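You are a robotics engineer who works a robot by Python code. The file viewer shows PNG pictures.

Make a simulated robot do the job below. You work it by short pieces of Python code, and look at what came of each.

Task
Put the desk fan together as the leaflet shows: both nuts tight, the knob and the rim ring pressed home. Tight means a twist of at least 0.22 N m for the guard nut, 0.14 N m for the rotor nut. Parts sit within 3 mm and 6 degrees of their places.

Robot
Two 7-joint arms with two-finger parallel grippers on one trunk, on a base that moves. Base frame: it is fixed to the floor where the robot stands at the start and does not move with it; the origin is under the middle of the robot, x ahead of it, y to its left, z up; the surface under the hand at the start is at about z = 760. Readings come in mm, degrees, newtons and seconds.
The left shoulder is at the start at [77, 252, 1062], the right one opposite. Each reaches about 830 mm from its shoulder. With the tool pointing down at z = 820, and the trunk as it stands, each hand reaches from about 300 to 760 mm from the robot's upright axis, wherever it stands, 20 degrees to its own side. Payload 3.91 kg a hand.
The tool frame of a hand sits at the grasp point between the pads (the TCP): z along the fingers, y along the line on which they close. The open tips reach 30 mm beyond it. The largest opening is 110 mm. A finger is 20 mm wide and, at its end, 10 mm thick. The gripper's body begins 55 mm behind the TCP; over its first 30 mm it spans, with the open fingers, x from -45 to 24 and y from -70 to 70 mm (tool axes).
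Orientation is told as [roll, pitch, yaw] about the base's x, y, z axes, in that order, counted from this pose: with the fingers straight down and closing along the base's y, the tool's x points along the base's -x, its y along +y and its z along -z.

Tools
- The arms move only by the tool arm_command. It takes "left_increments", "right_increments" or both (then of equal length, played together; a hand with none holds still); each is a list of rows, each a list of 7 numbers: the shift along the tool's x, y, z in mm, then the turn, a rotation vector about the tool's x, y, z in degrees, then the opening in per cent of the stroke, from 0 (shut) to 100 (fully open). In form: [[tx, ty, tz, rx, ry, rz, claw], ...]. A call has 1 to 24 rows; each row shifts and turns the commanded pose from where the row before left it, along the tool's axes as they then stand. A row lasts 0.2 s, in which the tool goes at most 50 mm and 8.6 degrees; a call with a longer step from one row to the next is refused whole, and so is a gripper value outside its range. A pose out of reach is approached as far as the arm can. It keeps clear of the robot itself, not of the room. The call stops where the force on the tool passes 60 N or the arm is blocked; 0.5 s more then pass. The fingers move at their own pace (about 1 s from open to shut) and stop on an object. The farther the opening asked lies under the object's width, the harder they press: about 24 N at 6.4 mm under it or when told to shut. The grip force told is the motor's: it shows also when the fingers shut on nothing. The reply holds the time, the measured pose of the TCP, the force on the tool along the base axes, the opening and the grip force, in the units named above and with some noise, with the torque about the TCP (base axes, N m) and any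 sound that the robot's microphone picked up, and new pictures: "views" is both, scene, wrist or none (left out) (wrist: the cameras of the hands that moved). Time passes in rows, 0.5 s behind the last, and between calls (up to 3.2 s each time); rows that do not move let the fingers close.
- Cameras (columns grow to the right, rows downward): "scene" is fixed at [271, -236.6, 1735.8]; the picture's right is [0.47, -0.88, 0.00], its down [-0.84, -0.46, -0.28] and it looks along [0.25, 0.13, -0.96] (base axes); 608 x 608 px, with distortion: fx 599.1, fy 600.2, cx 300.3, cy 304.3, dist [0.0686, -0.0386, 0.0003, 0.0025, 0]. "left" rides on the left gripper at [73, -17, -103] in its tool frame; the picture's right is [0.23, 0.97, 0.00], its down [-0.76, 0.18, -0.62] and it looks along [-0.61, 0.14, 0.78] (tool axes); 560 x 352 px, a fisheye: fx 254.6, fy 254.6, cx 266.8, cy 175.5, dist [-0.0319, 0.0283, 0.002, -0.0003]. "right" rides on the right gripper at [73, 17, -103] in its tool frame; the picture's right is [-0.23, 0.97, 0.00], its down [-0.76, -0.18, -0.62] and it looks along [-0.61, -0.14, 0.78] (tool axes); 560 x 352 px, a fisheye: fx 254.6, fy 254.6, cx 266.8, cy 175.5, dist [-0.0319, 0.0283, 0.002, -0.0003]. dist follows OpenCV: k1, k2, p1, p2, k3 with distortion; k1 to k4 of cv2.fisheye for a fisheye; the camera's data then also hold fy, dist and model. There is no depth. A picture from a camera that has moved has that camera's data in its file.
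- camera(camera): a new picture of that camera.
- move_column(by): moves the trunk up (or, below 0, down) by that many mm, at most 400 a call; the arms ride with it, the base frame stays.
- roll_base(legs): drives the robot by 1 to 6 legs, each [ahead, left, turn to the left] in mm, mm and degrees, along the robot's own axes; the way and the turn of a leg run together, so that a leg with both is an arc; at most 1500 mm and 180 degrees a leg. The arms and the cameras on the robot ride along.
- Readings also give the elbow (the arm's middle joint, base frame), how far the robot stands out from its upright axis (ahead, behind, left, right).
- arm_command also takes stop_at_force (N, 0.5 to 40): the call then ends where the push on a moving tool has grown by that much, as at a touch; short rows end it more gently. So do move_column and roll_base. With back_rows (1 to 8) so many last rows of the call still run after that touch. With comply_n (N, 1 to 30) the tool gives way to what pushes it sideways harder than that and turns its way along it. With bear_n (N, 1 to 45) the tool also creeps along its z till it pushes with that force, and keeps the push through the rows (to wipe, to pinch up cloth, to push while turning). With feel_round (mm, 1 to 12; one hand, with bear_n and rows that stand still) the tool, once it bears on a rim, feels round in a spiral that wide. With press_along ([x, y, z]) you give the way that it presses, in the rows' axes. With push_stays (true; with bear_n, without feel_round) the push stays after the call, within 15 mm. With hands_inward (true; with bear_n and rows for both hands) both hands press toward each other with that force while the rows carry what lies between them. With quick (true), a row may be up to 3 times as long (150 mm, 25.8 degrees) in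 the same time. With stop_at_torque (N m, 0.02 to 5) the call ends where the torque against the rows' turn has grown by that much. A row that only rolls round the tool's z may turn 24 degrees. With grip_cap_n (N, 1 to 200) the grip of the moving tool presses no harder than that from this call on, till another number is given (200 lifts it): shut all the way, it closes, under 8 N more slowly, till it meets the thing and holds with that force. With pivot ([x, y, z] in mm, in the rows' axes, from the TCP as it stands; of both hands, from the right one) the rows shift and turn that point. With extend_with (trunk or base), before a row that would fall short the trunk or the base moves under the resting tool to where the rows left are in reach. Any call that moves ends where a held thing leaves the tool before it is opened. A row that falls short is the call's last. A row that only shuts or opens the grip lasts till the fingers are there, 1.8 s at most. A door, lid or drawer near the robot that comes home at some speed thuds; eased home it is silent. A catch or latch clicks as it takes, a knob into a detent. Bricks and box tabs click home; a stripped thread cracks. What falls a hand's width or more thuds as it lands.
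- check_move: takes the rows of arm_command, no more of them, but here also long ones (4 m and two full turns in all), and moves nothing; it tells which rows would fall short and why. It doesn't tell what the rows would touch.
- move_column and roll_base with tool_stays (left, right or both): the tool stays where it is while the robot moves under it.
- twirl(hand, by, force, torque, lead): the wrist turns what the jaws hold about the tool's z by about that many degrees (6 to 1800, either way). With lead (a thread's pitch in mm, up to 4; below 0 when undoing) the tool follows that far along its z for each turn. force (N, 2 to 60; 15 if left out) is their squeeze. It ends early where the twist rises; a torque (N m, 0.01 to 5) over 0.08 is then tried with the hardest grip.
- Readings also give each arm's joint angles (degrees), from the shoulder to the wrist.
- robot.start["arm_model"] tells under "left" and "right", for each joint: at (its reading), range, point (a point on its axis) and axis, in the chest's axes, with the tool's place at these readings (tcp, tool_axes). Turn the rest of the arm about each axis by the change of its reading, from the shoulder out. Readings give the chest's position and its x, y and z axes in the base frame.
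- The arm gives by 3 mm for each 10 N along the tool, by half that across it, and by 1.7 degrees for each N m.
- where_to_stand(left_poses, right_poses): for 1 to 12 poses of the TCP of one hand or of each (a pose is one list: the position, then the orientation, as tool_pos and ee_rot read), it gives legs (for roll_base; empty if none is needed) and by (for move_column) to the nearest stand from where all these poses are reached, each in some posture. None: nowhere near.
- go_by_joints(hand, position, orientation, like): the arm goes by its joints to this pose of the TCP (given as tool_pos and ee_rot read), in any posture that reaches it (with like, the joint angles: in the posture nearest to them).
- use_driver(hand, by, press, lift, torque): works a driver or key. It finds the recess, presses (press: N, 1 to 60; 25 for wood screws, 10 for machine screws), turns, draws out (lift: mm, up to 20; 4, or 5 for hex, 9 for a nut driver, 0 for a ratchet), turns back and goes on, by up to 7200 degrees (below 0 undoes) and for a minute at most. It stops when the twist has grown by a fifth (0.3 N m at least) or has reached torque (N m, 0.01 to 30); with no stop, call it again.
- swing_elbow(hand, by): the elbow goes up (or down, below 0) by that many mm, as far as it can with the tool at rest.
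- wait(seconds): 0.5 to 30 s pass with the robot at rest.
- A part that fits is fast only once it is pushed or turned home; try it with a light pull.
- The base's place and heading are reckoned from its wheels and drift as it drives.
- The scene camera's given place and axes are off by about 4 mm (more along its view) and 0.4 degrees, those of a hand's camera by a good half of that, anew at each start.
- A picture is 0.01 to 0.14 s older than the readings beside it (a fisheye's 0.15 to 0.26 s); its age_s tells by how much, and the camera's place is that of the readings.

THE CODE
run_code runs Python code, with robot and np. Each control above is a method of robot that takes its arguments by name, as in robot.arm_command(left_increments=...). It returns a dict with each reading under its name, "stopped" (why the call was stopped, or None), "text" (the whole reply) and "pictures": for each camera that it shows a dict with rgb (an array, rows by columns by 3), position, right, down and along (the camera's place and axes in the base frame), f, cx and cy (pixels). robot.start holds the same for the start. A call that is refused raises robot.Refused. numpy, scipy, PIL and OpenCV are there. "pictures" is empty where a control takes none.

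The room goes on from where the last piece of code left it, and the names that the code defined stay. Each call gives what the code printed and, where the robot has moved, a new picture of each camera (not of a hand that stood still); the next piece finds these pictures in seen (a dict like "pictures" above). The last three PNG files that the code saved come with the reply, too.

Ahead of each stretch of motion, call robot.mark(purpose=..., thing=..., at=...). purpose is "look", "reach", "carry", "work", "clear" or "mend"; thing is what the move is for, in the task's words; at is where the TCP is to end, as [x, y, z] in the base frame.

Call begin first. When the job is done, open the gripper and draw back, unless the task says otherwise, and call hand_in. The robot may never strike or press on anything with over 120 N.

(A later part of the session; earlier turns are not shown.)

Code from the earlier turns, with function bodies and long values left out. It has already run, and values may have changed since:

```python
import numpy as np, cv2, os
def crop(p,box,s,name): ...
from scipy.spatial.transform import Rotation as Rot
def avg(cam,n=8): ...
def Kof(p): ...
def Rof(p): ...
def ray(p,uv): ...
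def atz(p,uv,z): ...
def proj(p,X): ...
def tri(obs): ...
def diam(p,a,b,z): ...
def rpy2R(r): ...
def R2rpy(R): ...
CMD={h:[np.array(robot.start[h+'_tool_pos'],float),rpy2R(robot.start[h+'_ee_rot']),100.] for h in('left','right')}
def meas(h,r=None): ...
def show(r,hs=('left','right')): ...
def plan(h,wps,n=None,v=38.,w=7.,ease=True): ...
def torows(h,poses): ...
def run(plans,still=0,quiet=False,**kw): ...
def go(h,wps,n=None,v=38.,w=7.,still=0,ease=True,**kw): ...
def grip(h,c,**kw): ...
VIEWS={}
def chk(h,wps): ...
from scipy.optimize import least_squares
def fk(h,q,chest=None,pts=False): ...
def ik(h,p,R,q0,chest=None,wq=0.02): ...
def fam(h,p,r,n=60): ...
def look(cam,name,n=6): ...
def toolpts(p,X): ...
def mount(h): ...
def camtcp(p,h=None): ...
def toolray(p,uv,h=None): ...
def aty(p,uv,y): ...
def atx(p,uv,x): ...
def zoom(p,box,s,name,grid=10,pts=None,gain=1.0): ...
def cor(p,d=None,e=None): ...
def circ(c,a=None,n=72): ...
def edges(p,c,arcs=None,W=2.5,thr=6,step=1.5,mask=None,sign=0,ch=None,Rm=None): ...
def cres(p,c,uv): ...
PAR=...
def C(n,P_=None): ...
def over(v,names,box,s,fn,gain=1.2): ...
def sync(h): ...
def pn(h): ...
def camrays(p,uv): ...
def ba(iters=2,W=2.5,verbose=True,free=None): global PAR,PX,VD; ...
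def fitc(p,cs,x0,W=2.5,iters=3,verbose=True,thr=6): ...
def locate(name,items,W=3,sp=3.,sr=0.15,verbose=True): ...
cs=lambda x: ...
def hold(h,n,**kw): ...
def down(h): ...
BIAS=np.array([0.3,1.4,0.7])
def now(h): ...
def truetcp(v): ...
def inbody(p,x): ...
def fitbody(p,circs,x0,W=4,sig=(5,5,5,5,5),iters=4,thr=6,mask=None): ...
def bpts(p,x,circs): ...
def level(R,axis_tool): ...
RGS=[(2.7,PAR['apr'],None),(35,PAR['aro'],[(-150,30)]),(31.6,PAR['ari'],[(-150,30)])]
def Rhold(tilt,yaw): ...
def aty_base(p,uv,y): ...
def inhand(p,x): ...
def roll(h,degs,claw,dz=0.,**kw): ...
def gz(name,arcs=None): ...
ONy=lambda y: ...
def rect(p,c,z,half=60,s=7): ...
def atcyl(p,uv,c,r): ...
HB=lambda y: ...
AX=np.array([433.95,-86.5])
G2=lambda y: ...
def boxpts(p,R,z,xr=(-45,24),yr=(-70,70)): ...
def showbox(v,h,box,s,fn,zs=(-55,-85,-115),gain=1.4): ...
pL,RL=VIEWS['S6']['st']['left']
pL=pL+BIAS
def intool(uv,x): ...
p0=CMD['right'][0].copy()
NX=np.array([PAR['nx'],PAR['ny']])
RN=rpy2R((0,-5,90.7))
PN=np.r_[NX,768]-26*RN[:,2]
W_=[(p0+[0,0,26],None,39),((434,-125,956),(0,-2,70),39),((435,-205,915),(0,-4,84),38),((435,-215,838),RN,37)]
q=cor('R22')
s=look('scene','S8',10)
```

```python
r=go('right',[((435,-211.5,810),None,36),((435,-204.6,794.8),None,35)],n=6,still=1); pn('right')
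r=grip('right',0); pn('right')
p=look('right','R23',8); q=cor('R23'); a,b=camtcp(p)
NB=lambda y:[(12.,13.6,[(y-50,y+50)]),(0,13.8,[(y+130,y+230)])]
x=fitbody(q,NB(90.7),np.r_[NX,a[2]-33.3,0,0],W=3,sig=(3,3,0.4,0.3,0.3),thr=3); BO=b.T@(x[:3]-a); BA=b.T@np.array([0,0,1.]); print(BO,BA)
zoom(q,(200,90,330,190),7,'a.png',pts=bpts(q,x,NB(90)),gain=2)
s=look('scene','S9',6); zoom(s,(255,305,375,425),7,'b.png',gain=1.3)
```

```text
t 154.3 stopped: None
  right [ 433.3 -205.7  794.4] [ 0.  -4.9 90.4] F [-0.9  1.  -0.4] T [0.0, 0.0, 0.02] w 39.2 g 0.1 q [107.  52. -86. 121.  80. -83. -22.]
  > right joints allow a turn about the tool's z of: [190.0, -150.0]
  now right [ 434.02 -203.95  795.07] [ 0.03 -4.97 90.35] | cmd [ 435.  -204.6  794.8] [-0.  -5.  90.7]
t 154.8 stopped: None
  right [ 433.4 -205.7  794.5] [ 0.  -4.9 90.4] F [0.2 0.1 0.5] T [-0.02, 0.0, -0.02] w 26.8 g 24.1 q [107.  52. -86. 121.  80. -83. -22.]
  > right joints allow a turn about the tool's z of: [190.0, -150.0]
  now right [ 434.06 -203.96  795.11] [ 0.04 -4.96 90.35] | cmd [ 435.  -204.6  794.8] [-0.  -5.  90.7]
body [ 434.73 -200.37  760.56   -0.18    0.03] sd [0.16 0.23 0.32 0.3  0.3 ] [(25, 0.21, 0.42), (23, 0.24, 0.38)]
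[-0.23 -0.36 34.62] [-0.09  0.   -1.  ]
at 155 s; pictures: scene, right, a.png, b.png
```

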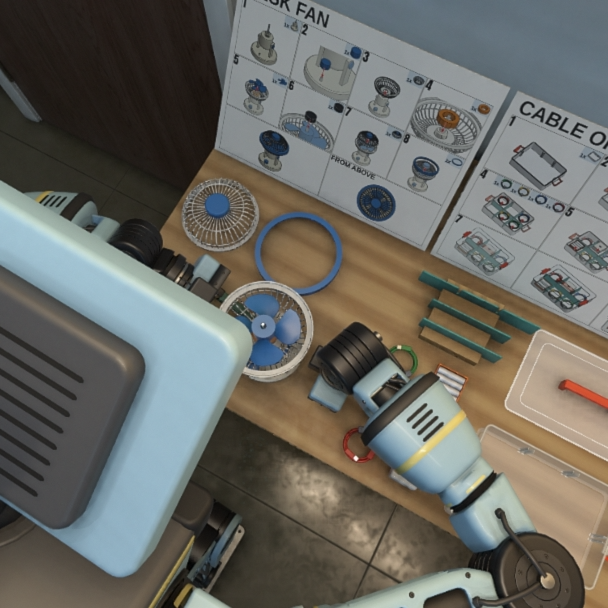

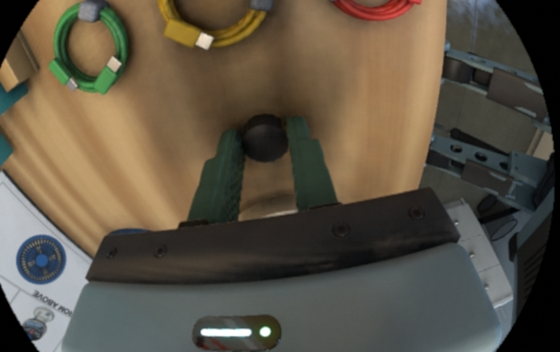

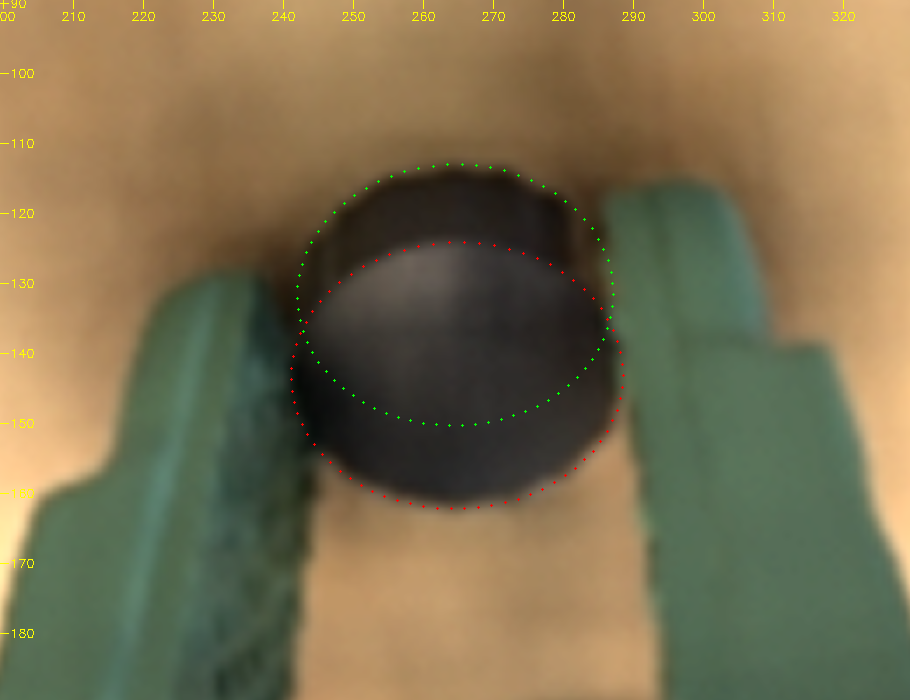

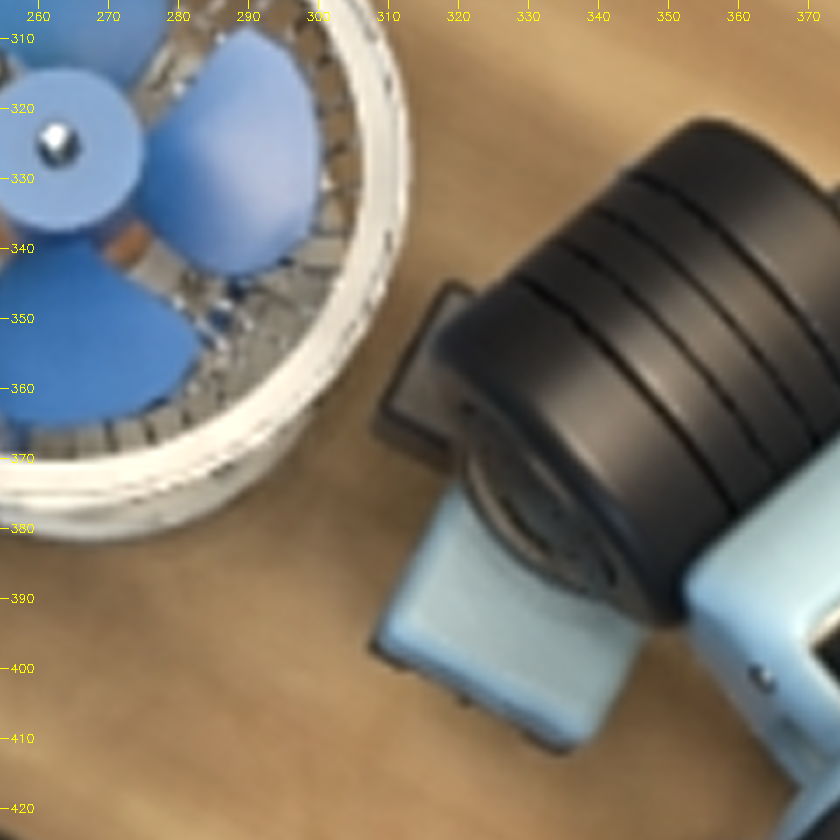

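```python
robot.mark(purpose='carry',thing='rotor nut',at=[435,-89,945])
p0=CMD['right'][0].copy()
Rb=Rot.from_euler('z',35,degrees=True).as_matrix()@CMD['right'][1]
def tcpfor(nut,R): return np.array(nut,float)-R@BO
W_=[(p0+[0,-7,25],None,None),(p0+[0,-9,95],None,None),((435,-175,955),Rot.from_euler('z',12,degrees=True).as_matrix()@CMD['right'][1],None),(tcpfor([AX[0]+0.3,AX[1]-0.5,943],Rb),Rb,None)]
r=go('right',W_); robot.wait(seconds=0.5); pn('right')
p=look('right','R24',10); q=cor('R24'); a,b=camtcp(p); y=125.7
x=fitbody(q,G2(y),np.r_[AX,859.3,0,0],W=3,sig=(3,3,2,0.3,0.3)); print('guard - tcp',x[:3]-a)
xr=fitbody(q,[(25.1,17.,[(y+100,y+260)])],np.r_[x[:2]+0.5,x[2]+19.9,0,0],W=2,sig=(3,3,0.1,0.1,0.1),thr=4); print('hub-guard',xr[:2]-x[:2])
xn=fitbody(q,NB(y),np.r_[a+b@BO,0,0],W=2,sig=(3,3,0.2,0.3,0.3),thr=3); print(b.T@(xn[:3]-a))
zoom(q,(215,65,315,175),9,'a.png',pts=bpts(q,xn,NB(y))+bpts(q,xr,HB(y))+[proj(q,circ((x[0]+0.55,x[1]+0.6,x[2]+54.1,3),n=24))],gain=1.4,grid=5)
```

```text
t 157.2 stopped: None
  right [437.2 -91.3 977.7] [  0.3  -5.1 125.5] F [-0.8 -0.3 -0.5] T [-0.04, -0.01, -0.01] w 26.8 g 24.0 q [ 125.   30.  -75.  112.  102. -100.  -42.]
  > right joints allow a turn about the tool's z of: [220.0, -130.0]
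  now right [436.67 -89.66 978.12] [  0.18  -5.13 125.37] | cmd [435.85 -89.85 977.47] [  0.   -5.  125.7]
body [432.72 -85.77 859.37   0.11   0.08] sd [0.15 0.19 0.26 0.27 0.27] [(192, 0.3, -0.2), (98, 0.19, 0.16)]
guard - tcp [  -3.13    3.65 -118.47]
body [432.8  -85.56 879.26  -0.     0.  ] sd [0.15 0.16 0.1  0.1  0.1 ] [(32, 0.41, -0.05)]
hub-guard [0.09 0.2 ]
body [434.1  -86.38 943.08  -0.19  -0.09] sd [0.15 0.16 0.19 0.3  0.3 ] [(24, 0.19, 0.41), (20, 0.27, 0.38)]
[-0.35 -0.39 34.92]
at 158 s; pictures: scene, right, a.png
```

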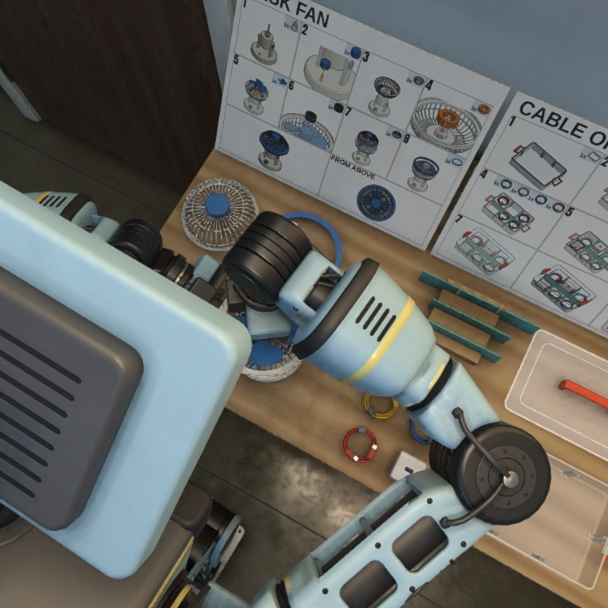

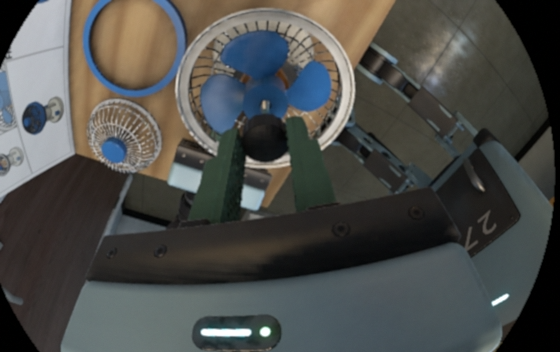

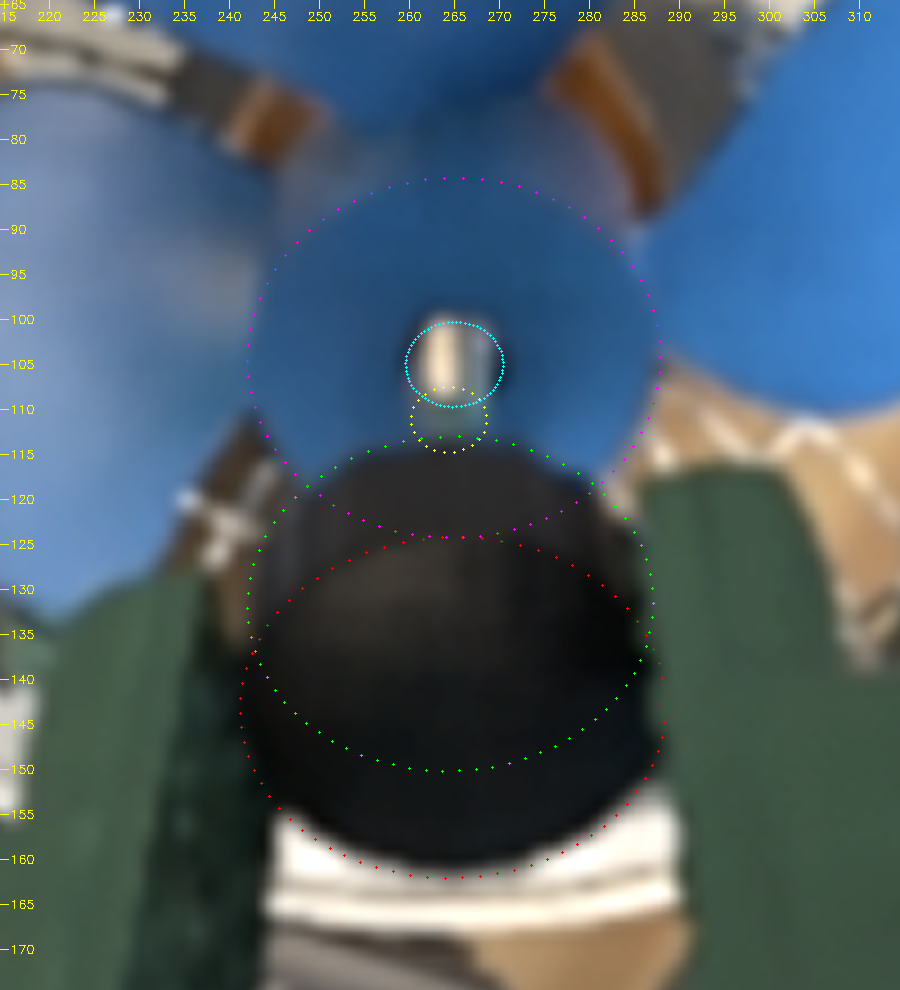

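```python
p0=CMD['right'][0].copy()
r=go('right',[(p0+[-1.0,0.8,-26],None,None)],n=5); robot.wait(seconds=0.5); pn('right')
p=look('right','R25',10); q=cor('R25'); a,b=camtcp(p)
x=fitbody(q,G2(y),np.r_[AX,859.3,0,0],W=3,sig=(3,3,2,0.3,0.3)); print('guard - tcp',x[:3]-a)
xr=fitbody(q,[(25.1,17.,[(y+120,y+240)])],np.r_[x[:2]+0.2,x[2]+19.9,0,0],W=2,sig=(3,3,0.1,0.1,0.1),thr=4); print('hub-guard',xr[:2]-x[:2])
xn=fitbody(q,NB(y),np.r_[a+b@BO,0,0],W=2,sig=(3,3,0.2,0.3,0.3),thr=3); print('shaft-nut',x[:2]+0.3-xn[:2],'gap',xn[2]-x[2]-54.1)
zoom(q,(215,75,315,175),9,'a.png',pts=bpts(q,xn,NB(y))+bpts(q,xr,HB(y)),gain=1.4,grid=5)
```

```text
t 158.9 stopped: None
  right [433.8 -89.6 949.8] [  0.   -5.1 125.3] F [ 0.3 -0.7  0. ] T [0.04, 0.06, 0.0] w 26.8 g 23.9 q [122.  31. -77. 113.  99. -98. -42.]
  > right joints allow a turn about the tool's z of: [220.0, -130.0]
  now right [435.   -88.48 951.31] [  0.17  -5.1  125.35] | cmd [434.85 -89.05 951.47] [  0.   -5.  125.7]
body [433.78 -85.81 860.41   0.14   0.14] sd [0.14 0.18 0.22 0.26 0.26] [(217, 0.31, -0.28), (102, 0.26, 0.23)]
guard - tcp [ -2.12   2.94 -91.72]
body [433.84 -85.4  880.31  -0.    -0.  ] sd [0.14 0.13 0.1  0.1  0.1 ] [(24, 0.31, -0.04)]
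hub-guard [0.06 0.41]
body [434.16 -85.82 917.42  -0.15  -0.07] sd [0.14 0.16 0.18 0.3  0.3 ] [(24, 0.14, 0.29), (22, 0.23, 0.28)]
shaft-nut [-0.08  0.31] gap 2.91201279227041
at 159 s; pictures: scene, right, a.png
```

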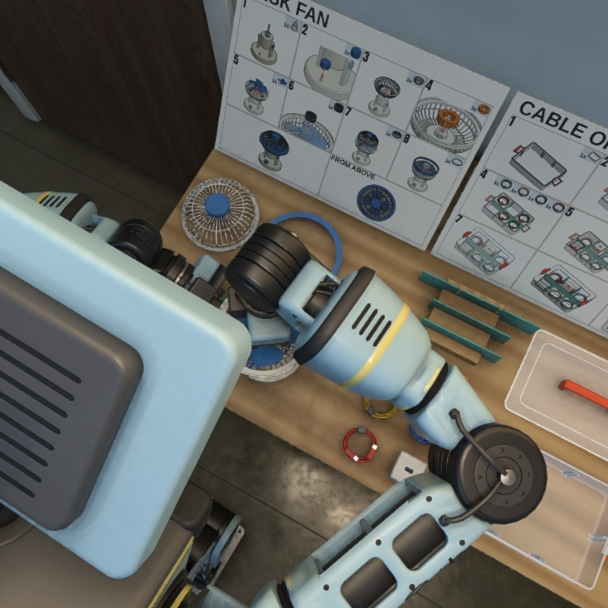

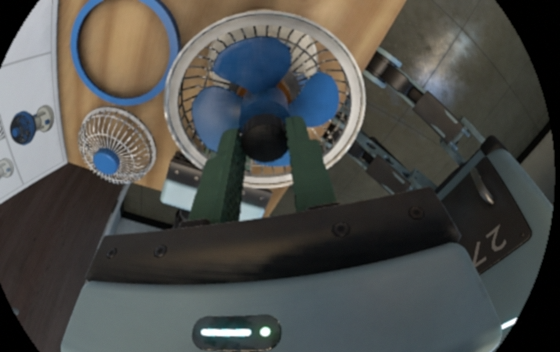

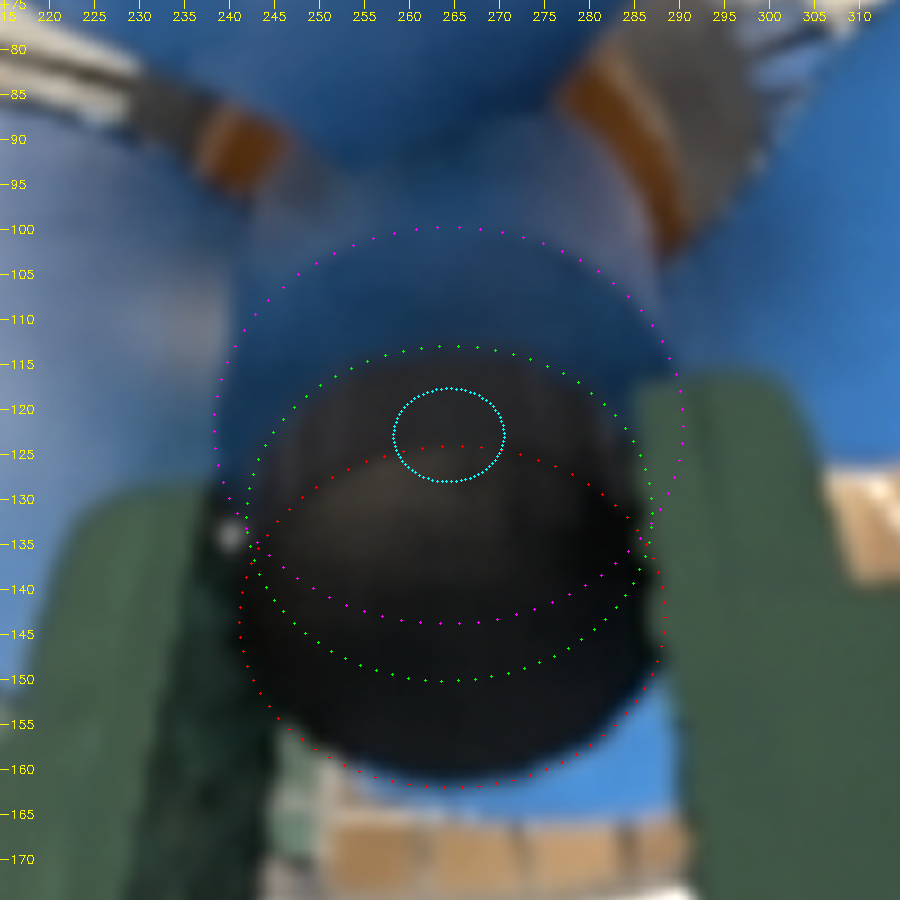

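```python
p0=CMD['right'][0].copy()
r=go('right',[(p0+[0,0.2,-13],None,None)],n=8,ease=False,stop_at_force=4); robot.wait(seconds=0.5); pn('right')
def nutstate(name,nut=True):
    p=look('right',name,10); q=cor(name); a,b=camtcp(p); y=R2rpy(b)[2]
    x=fitbody(q,G2(y),np.r_[AX,859.5,0,0],W=3,sig=(3,3,2,0.3,0.3)); print('guard - tcp',x[:3]-a)
    xn=fitbody(q,NB(y),np.r_[a+b@BO,0,0] if nut is True else np.r_[x[:2]+0.3,x[2]+45+nut,0,0],W=2.5,sig=(3,3,0.2,0.3,0.3) if nut is True else (0.3,0.3,3,0.3,0.3),thr=3); print('shaft-nut',x[:2]+0.3-xn[:2],'nut above hub',xn[2]-x[2]-45.0)
    zoom(q,(215,75,315,175),9,'a.png',pts=bpts(q,xn,NB(y))+bpts(q,np.r_[x[:2]+0.3,x[2]+19.9,0,0],HB(y)[:1]),gain=1.6,grid=5); return q,x,xn
q,x,xn=nutstate('R26')
```

```text
t 161.3 stopped: stopped in row 7 (right hand): the force on the tool changed by as much as was asked; the commanded pose now lies on the row's line, as far along as the tool got
  right [434.7 -90.  944.1] [  0.1  -5.1 125.3] F [ 0.2  0.6 -0.1] T [0.01, -0.01, 0.02] w 26.8 g 24.2 q [121.  31. -77. 113.  98. -98. -42.]
  > right joints allow a turn about the tool's z of: [220.0, -130.0]
  > stopped in row 7 (right hand): the force on the tool changed by as much as was asked; the commanded pose now lies on the row's line, as far along as the tool got
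  now right [434.93 -88.51 944.31] [  0.19  -5.1  125.32] | cmd [434.89 -88.47 944.31] [  0.2   -5.1  125.31]
body [432.64 -86.18 859.99   0.17   0.16] sd [0.13 0.18 0.21 0.26 0.25] [(221, 0.29, -0.31), (113, 0.26, 0.24)]
guard - tcp [ -2.23   2.25 -83.84]
body [433.07 -85.63 909.12  -0.14  -0.07] sd [0.13 0.16 0.18 0.3  0.3 ] [(24, 0.14, 0.27), (23, 0.28, 0.3)]
shaft-nut [-0.14 -0.25] nut above hub 4.1348289937454865
at 162 s; pictures: scene, right, a.png
```

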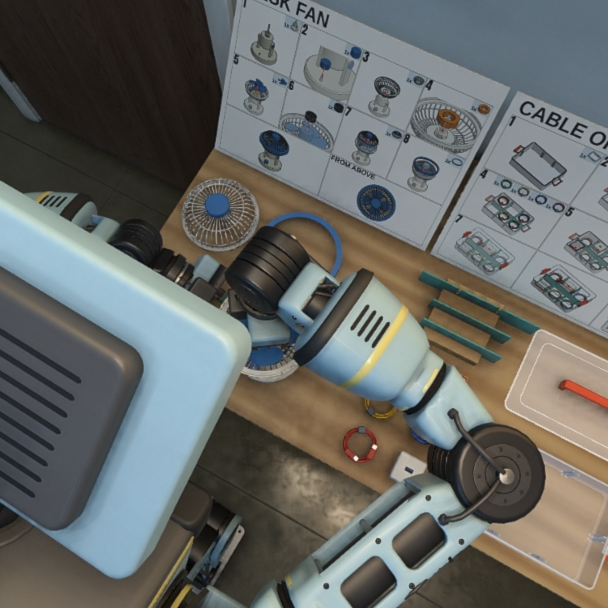

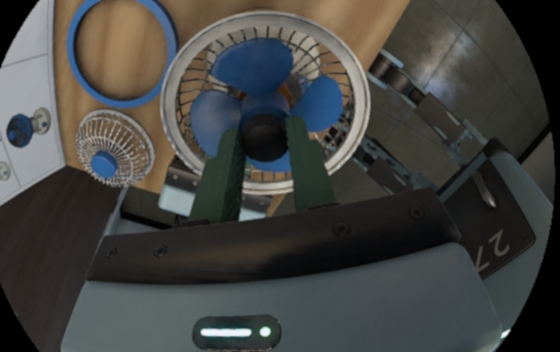

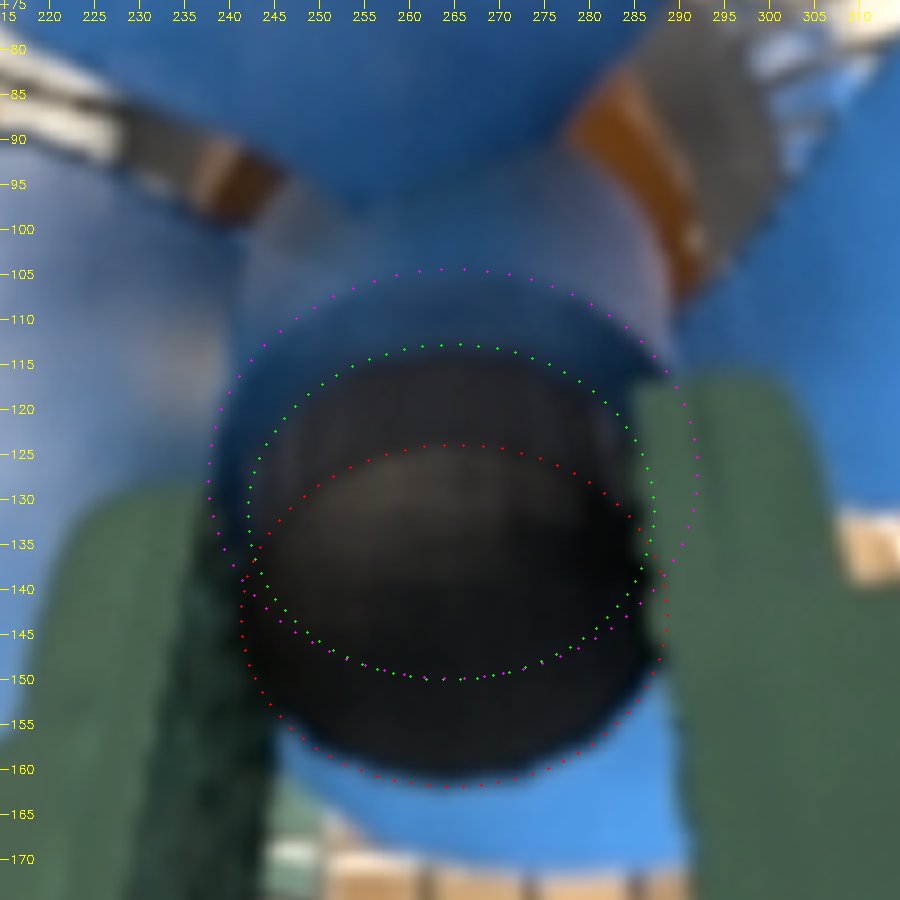

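```python
robot.mark(purpose='work',thing='rotor nut',at=[434,-86,939])
dn=np.array(down('right')); degs=[4.5]+[8.5]*21+[4.5]
rows=[[0,0,0]+[float(v) for v in d*dn]+[0] for d in degs]
r=robot.arm_command(right_increments=rows,pivot=[float(v) for v in BO+[0,0.2,0]],bear_n=4,press_along=[float(v) for v in dn],stop_at_torque=0.1); show(r); robot.wait(seconds=0.5); sync('right'); pn('right')
q,x,xn=nutstate('R27')
```

```text
t 166.8 stopped: None
  left [435.3 -30.9 820. ] [ -0.3 -63.2 -92.4] F [0.6 0.6 0.4] T [-0.1, -0.01, -0.05] w 21.8 g 24.1 q [ 93.  36. -83. 110. 100. -31. -40.]
  right [431.7 -86.  942.7] [  0.4  -5.3 -61.9] F [ 1.2 -2.1  3. ] T [-0.13, -0.03, -0.01] w 26.8 g 24.0 q [ 124.   26.  -80.  115.   93. -104.  150.]
  > right joints allow a turn about the tool's z of: [20.0, -320.0]
  now right [431.83 -83.83 943.36] [  0.47  -5.29 -62.03] | cmd [431.83 -83.83 943.36] [  0.47  -5.29 -62.03]
body [432.69 -86.6  860.05  -0.12  -0.17] sd [0.12 0.18 0.22 0.25 0.25] [(231, 0.29, -0.35), (105, 0.19, 0.22)]
guard - tcp [  1.03  -3.53 -83.28]
body [433.27 -86.04 908.76   0.09   0.02] sd [0.13 0.16 0.18 0.29 0.3 ] [(24, 0.23, 0.13), (22, 0.37, 0.12)]
shaft-nut [-0.28 -0.26] nut above hub 3.713508268081114
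at 167 s; pictures: scene, right, a.png
```

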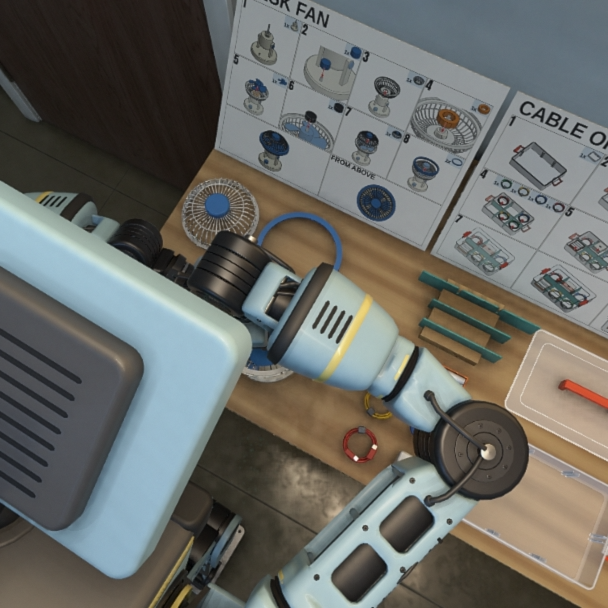

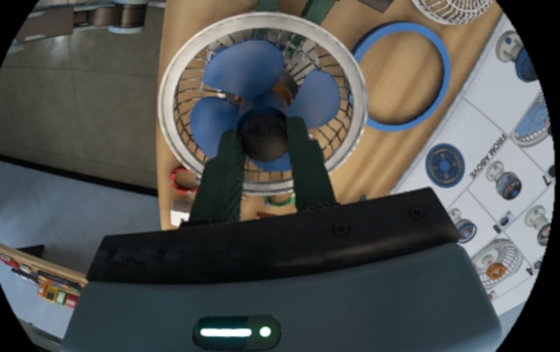

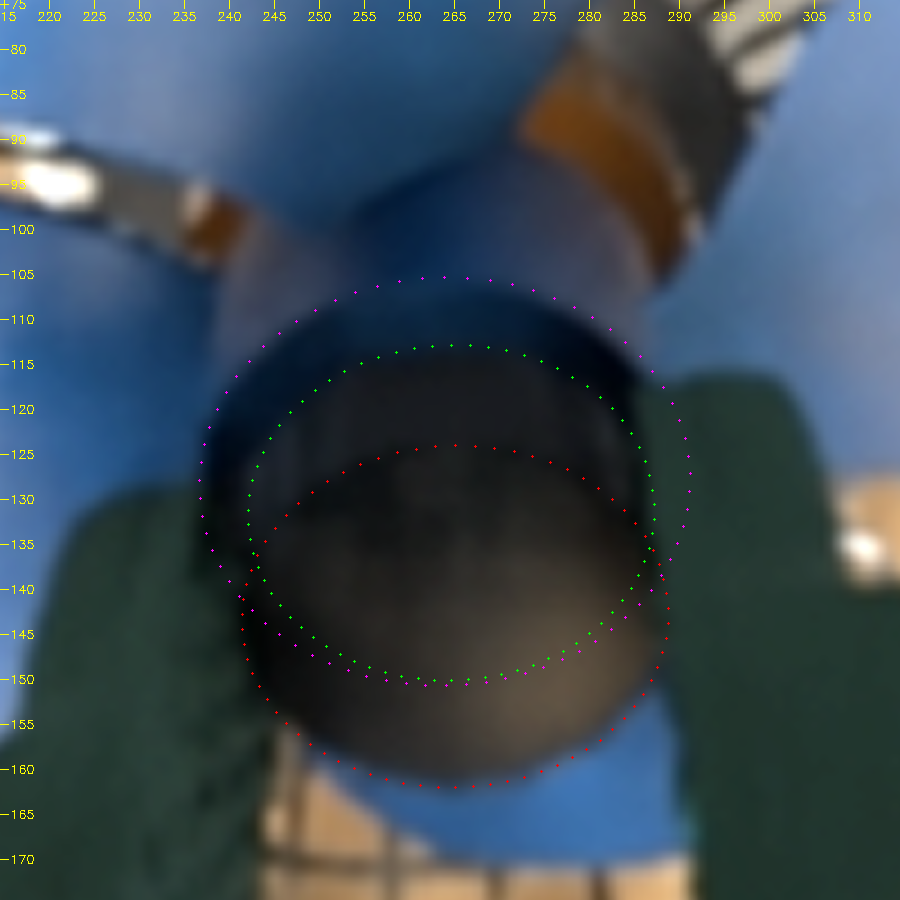

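```python
p0,R_,c=CMD['right']; nb=p0+R_@BO; y0=R2rpy(R_)[2]; print(nb)
r=grip('right',34,quiet=True)
Rv=rpy2R((0,0,y0+12)); pv=nb+[0,-0.2,33.6]
pl=plan('right',[(pv,Rv,34)],n=2,ease=False); rows=torows('right',pl)+[[0,0,0,0,0,-float(d),34] for d in [18,23,23,23,23,23,23,23,15]]
r=robot.arm_command(right_increments=rows); show(r,('right',)); robot.wait(seconds=0.5); sync('right'); CMD['right'][2]=34; pn('right')
q,x,xn=nutstate('R28',3.5)
```

```text
[433.37 -86.89 908.91]
t 170.5 stopped: None
  right [434.1 -87.6 939.7] [  0.1  -0.1 144.1] F [0.  0.6 0.5] T [0.01, -0.01, 0.0] w 37.9 g 0.1 q [ 122.   29.  -78.  114.   95. -100.  -58.]
  > right joints allow a turn about the tool's z of: [230.0, -110.0]
  now right [434.54 -86.53 940.58] [  0.13  -0.19 144.01] | cmd [434.54 -86.53 940.58] [  0.13  -0.19 144.01]
body [433.97 -86.63 859.46   0.12   0.17] sd [0.16 0.14 0.22 0.25 0.27] [(225, 0.3, -0.32), (115, 0.26, 0.27)]
guard - tcp [ -0.72   0.24 -81.29]
body [434.24 -85.88 907.49  -0.07  -0.  ] sd [0.15 0.18 0.34 0.3  0.3 ] [(26, 0.19, 0.08), (24, 0.33, 0.17)]
shaft-nut [ 0.03 -0.45] nut above hub 3.0298877014317895
at 171 s; pictures: scene, right, a.png
```

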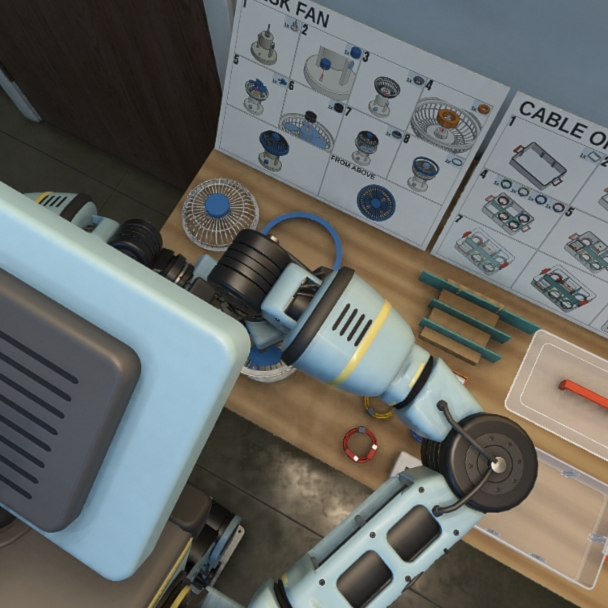

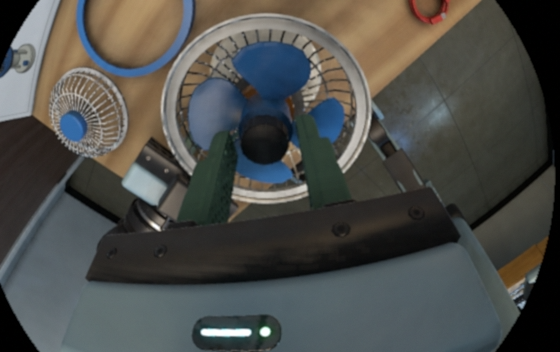

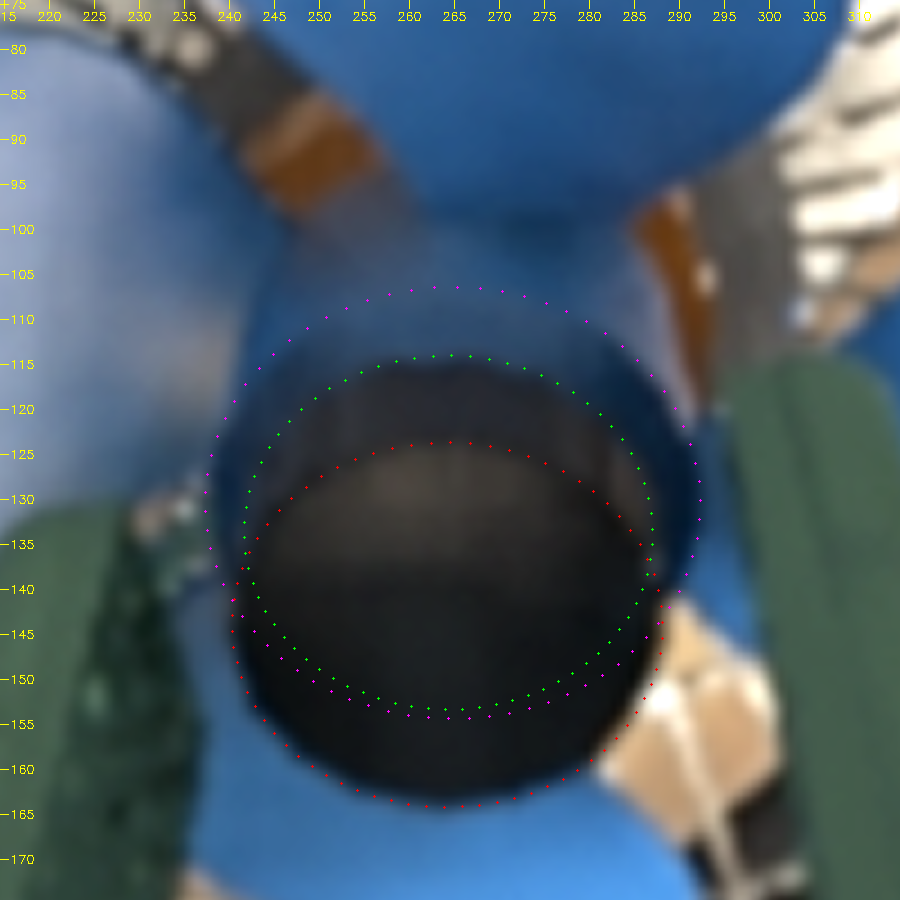

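```python
r=robot.twirl(hand='right',by=1300,force=12,torque=0.21,lead=1.25); show(r); robot.wait(seconds=0.5); sync('right'); CMD['right'][2]=r['right_gripper_width']/1.1; pn('right')
q,x,xn=nutstate('R29',0.5)
```

```text
t 233.3 stopped: the twist at the wrist rose to the torque asked for
  left [435.2 -31.  820.1] [ -0.3 -62.9 -92.4] F [-0.5  0.2 -0.2] T [0.03, 0.07, 0.02] w 21.8 g 24.2 q [ 93.  36. -83. 110. 100. -31. -41.]
  right [433.  -87.7 937.6] [ 0.9  0.1 72.2] F [-0.2 -0.2 -0.1] T [0.04, 0.04, 0.05] w 42.0 g 0.0 q [ 107.   24.  -62.  114.   86. -115.   13.]
  > fingers rolled: 881.0
  > strokes: 8
  > stopped: the twist at the wrist rose to the torque asked for
  now right [432.85 -86.37 938.23] [ 0.95  0.12 72.24] | cmd [432.85 -86.37 938.23] [ 0.95  0.12 72.24]
body [431.92 -86.27 858.93   0.19  -0.02] sd [0.12 0.18 0.25 0.28 0.26] [(216, 0.38, -0.42), (87, 0.3, 0.32)]
guard - tcp [ -0.47   0.17 -79.22]
body [432.53 -85.46 904.96  -0.07   0.05] sd [0.15 0.18 0.34 0.3  0.3 ] [(25, 0.18, 0.13), (25, 0.27, 0.24)]
shaft-nut [-0.31 -0.52] nut above hub 1.0294798800075569
at 234 s; pictures: scene, right, a.png
```

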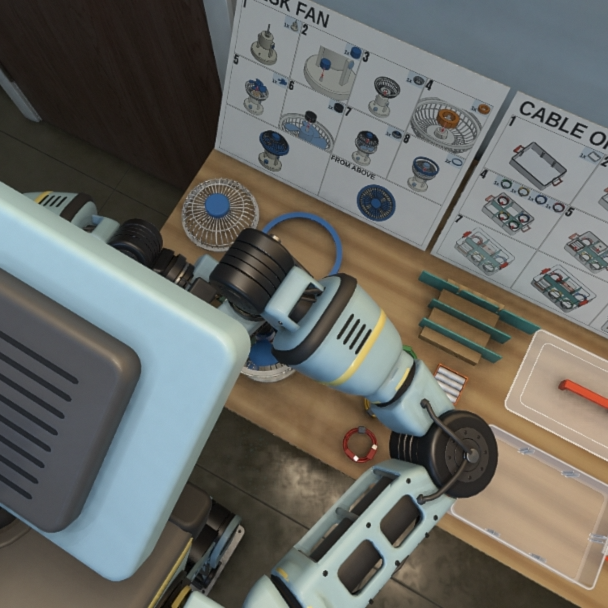

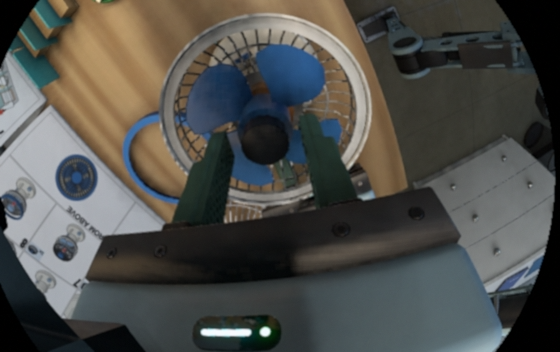

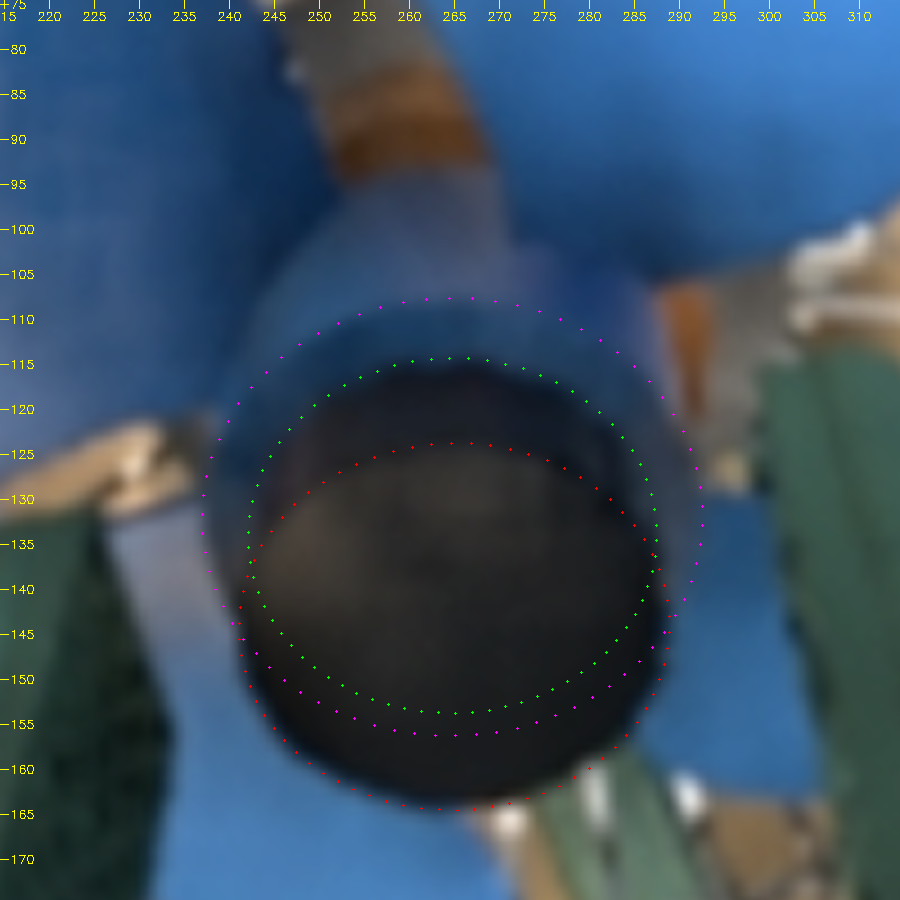

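```python
GC=np.array([PAR['gx'],PAR['gy']])
robot.mark(purpose='clear',thing='rotor nut',at=[595,-145,850])
p0=CMD['right'][0].copy()
W_=[(p0+[0,0,22],None,39),((475,-110,962),(0,0,78),42),((565,-145,925),(0,0,86),45),((GC[0],GC[1]-90,845),(0,0,90),46)]
print(robot.check_move(right_increments=torows('right',plan('right',W_)))['text'])
r=go('right',W_); robot.wait(seconds=0.5); pn('right')
p=look('right','R30',8)
s=look('scene','S10',10); qs=cor('S10'); xs=fitbody(qs,RGS[1:],np.r_[AX,860.2,0,0],W=2,sig=(3,3,0.3,1,1))
zoom(s,(215,275,325,385),8,'a.png',gain=1.2)
zoom(VIEWS['R12'],(80,105,170,195),10,'b.png',gain=1.1)
zoom(VIEWS['R1'],(432,30,522,120),10,'c.png',gain=1.1)
```

```text
every row is in reach
t 236.2 stopped: None
  right [ 601.4 -141.3  844.1] [-0.1 -0.2 89.8] F [-0.6  0.3 -0.2] T [-0.03, 0.01, 0.0] w 49.8 g 0.2 q [117.  25. -86.  78.  85. -90. -37.]
  > right joints allow a turn about the tool's z of: [210.0, -130.0]
  now right [ 601.75 -139.41  844.53] [-0.08 -0.14 89.89] | cmd [ 600.22 -140.75  845.  ] [ 0.  0. 90.]
body [433.46 -87.04 860.19  -0.07   0.1 ] sd [0.33 0.55 0.3  0.83 0.67] [(99, 0.13, 0.12), (87, 0.13, -0.12)]
at 237 s; pictures: scene, right, a.png, b.png, c.png
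```

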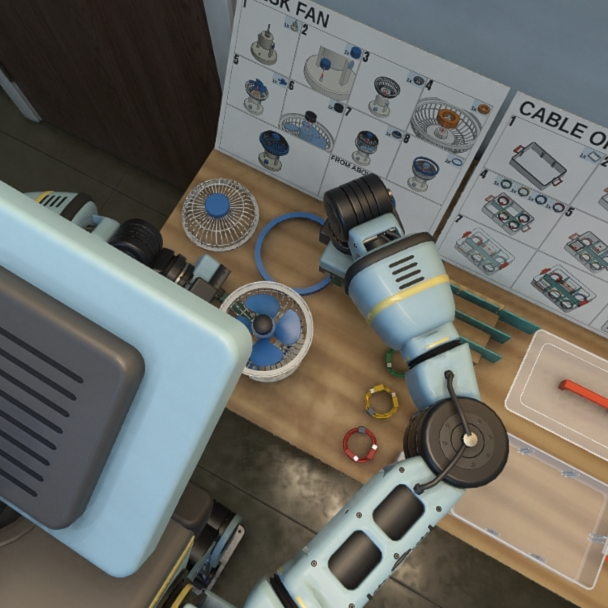

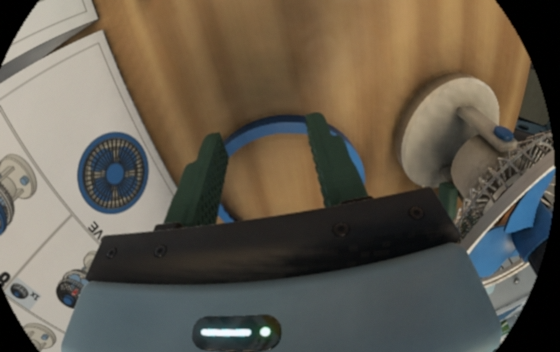

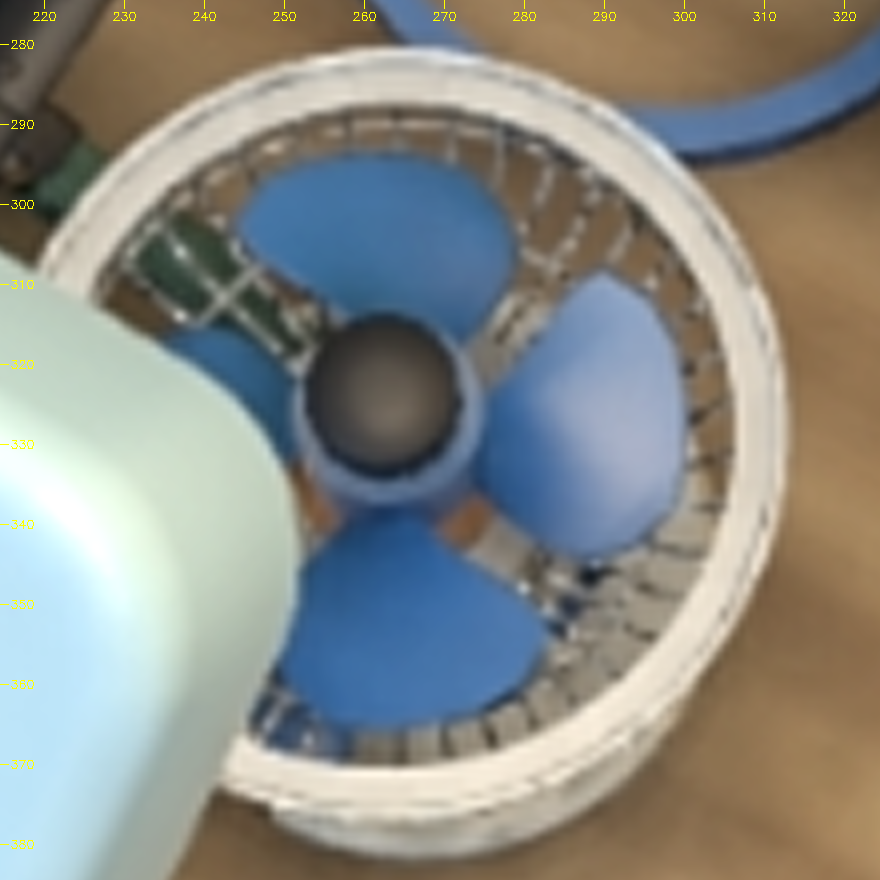

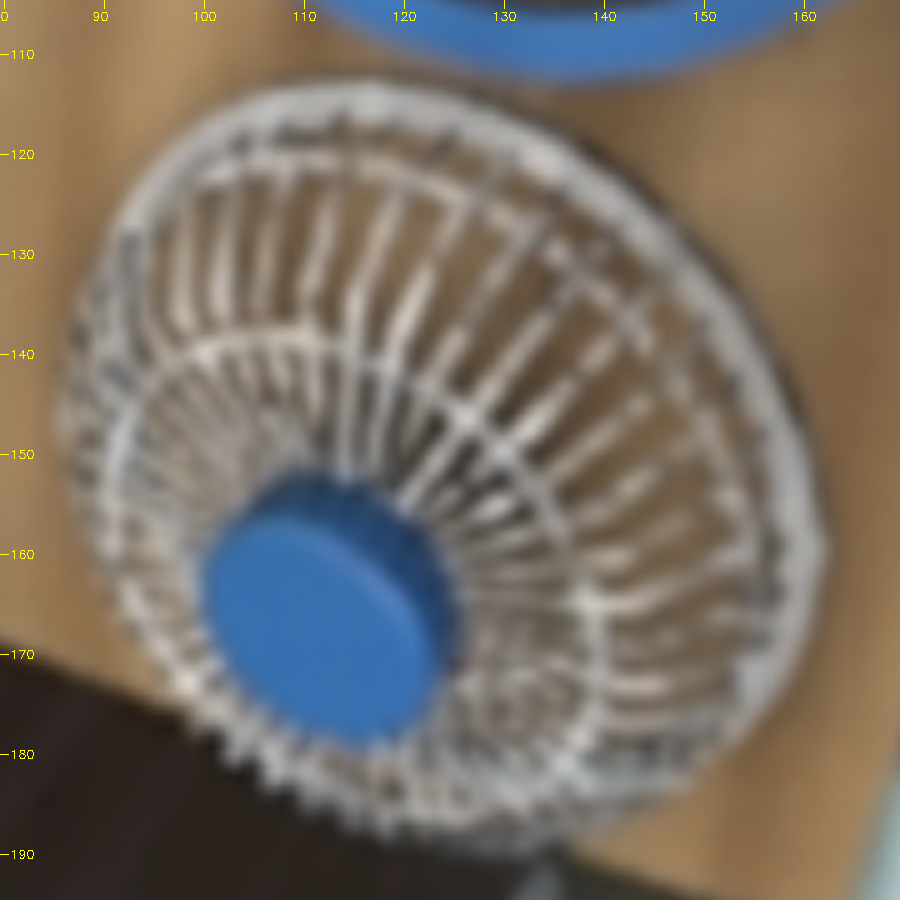

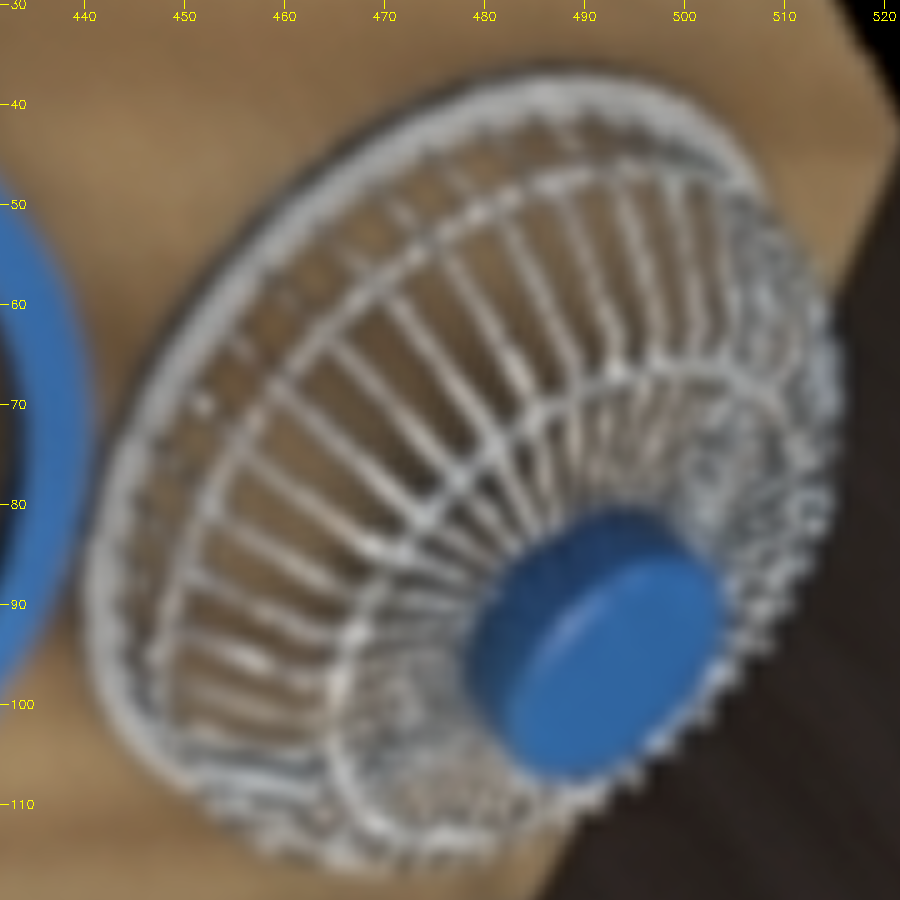

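```python
locate('R12',[('gto',[(180,420)]),('gti',[(200,400)]),('hub',[(150,260)])],W=3)
obs={'capbot':[('R12',[(104,154.5),(110,151.6),(117,153),(123,159),(125.5,167)]),('R1',[(478,94),(481,87),(487,82),(494,80.3),(499,82.5)])],
'captop':[('R12',[(99.7,163),(101.5,171),(107,177),(115,179.3),(121,177)]),('R1',[(483,104.5),(488,107.7),(495,105),(502,97),(504.2,90)]),('S0',[(204.6,204),(208,196),(216,192.6),(225,196),(229.3,204)])],
'ringB':[('R12',[(91,150),(97,140.3),(107,138.6),(120,142),(130,150),(137,161),(139.3,172),(136,181)]),('R1',[(465.5,100),(467,92),(475,80.5),(486,70.5),(497,66.4),(507,68),(468,110),(476,113.3)]),('S0',[(192.4,206),(217,231),(243.3,206),(218,183.7)])],
'ringA':[('R12',[(102,121.3),(112,120.5),(124,123.5),(137,131.5),(147.5,143),(153.5,156)]),('R1',[(447.3,95),(451,85),(459,68.5),(472,56),(485,48.3),(497,46.3)])],
'flange':[('R12',[(93,124),(101,116),(115,112.6),(130,117),(146,128),(157,143),(162.5,160),(157,175)]),('R1',[(440,90),(443.3,75),(452,60),(468,44),(487,36.8),(500,39.5),(446,105)]),('S0',[(181.6,214),(187,236),(218,251.3),(246,241),(259,214)])]}
keys=list(obs); x0=np.array([599.5,103.5, 800,21, 810,20.5, 794,43, 775,62, 763,69.])
def f(x):
    o=[]
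    for i,k in enumerate(keys):
        for v,uv in obs[k]: o.append(cres(cor(v),(x[0],x[1],x[2+2*i],x[3+2*i]),np.array(uv,float)))
    o.append([(x[3]-x[5])*2]); return np.concatenate(o)
s=least_squares(f,x0); print(s.x[:2],{k:s.x[2+2*i:4+2*i] for i,k in enumerate(keys)},np.std(s.fun)); FG=s.x
```

```text
R12 shift [-0.   -0.28  0.56] rot [-0.01 -0.02 -0.  ] tcp [434.52 -88.79 961.49] vs cam [434.49 -88.49 960.95] vs read [432.2 -89.4 960.4] cost 3.0
[600.07 103.89] {'capbot': array([795.5 ,  20.48]), 'captop': array([808.22,  20.4 ]), 'ringB': array([795.9 ,  43.52]), 'ringA': array([779.11,  62.97]), 'flange': array([764.41,  68.03])} 0.43086924703568097
at 237 s; pictures: none, as the robot has not moved
```

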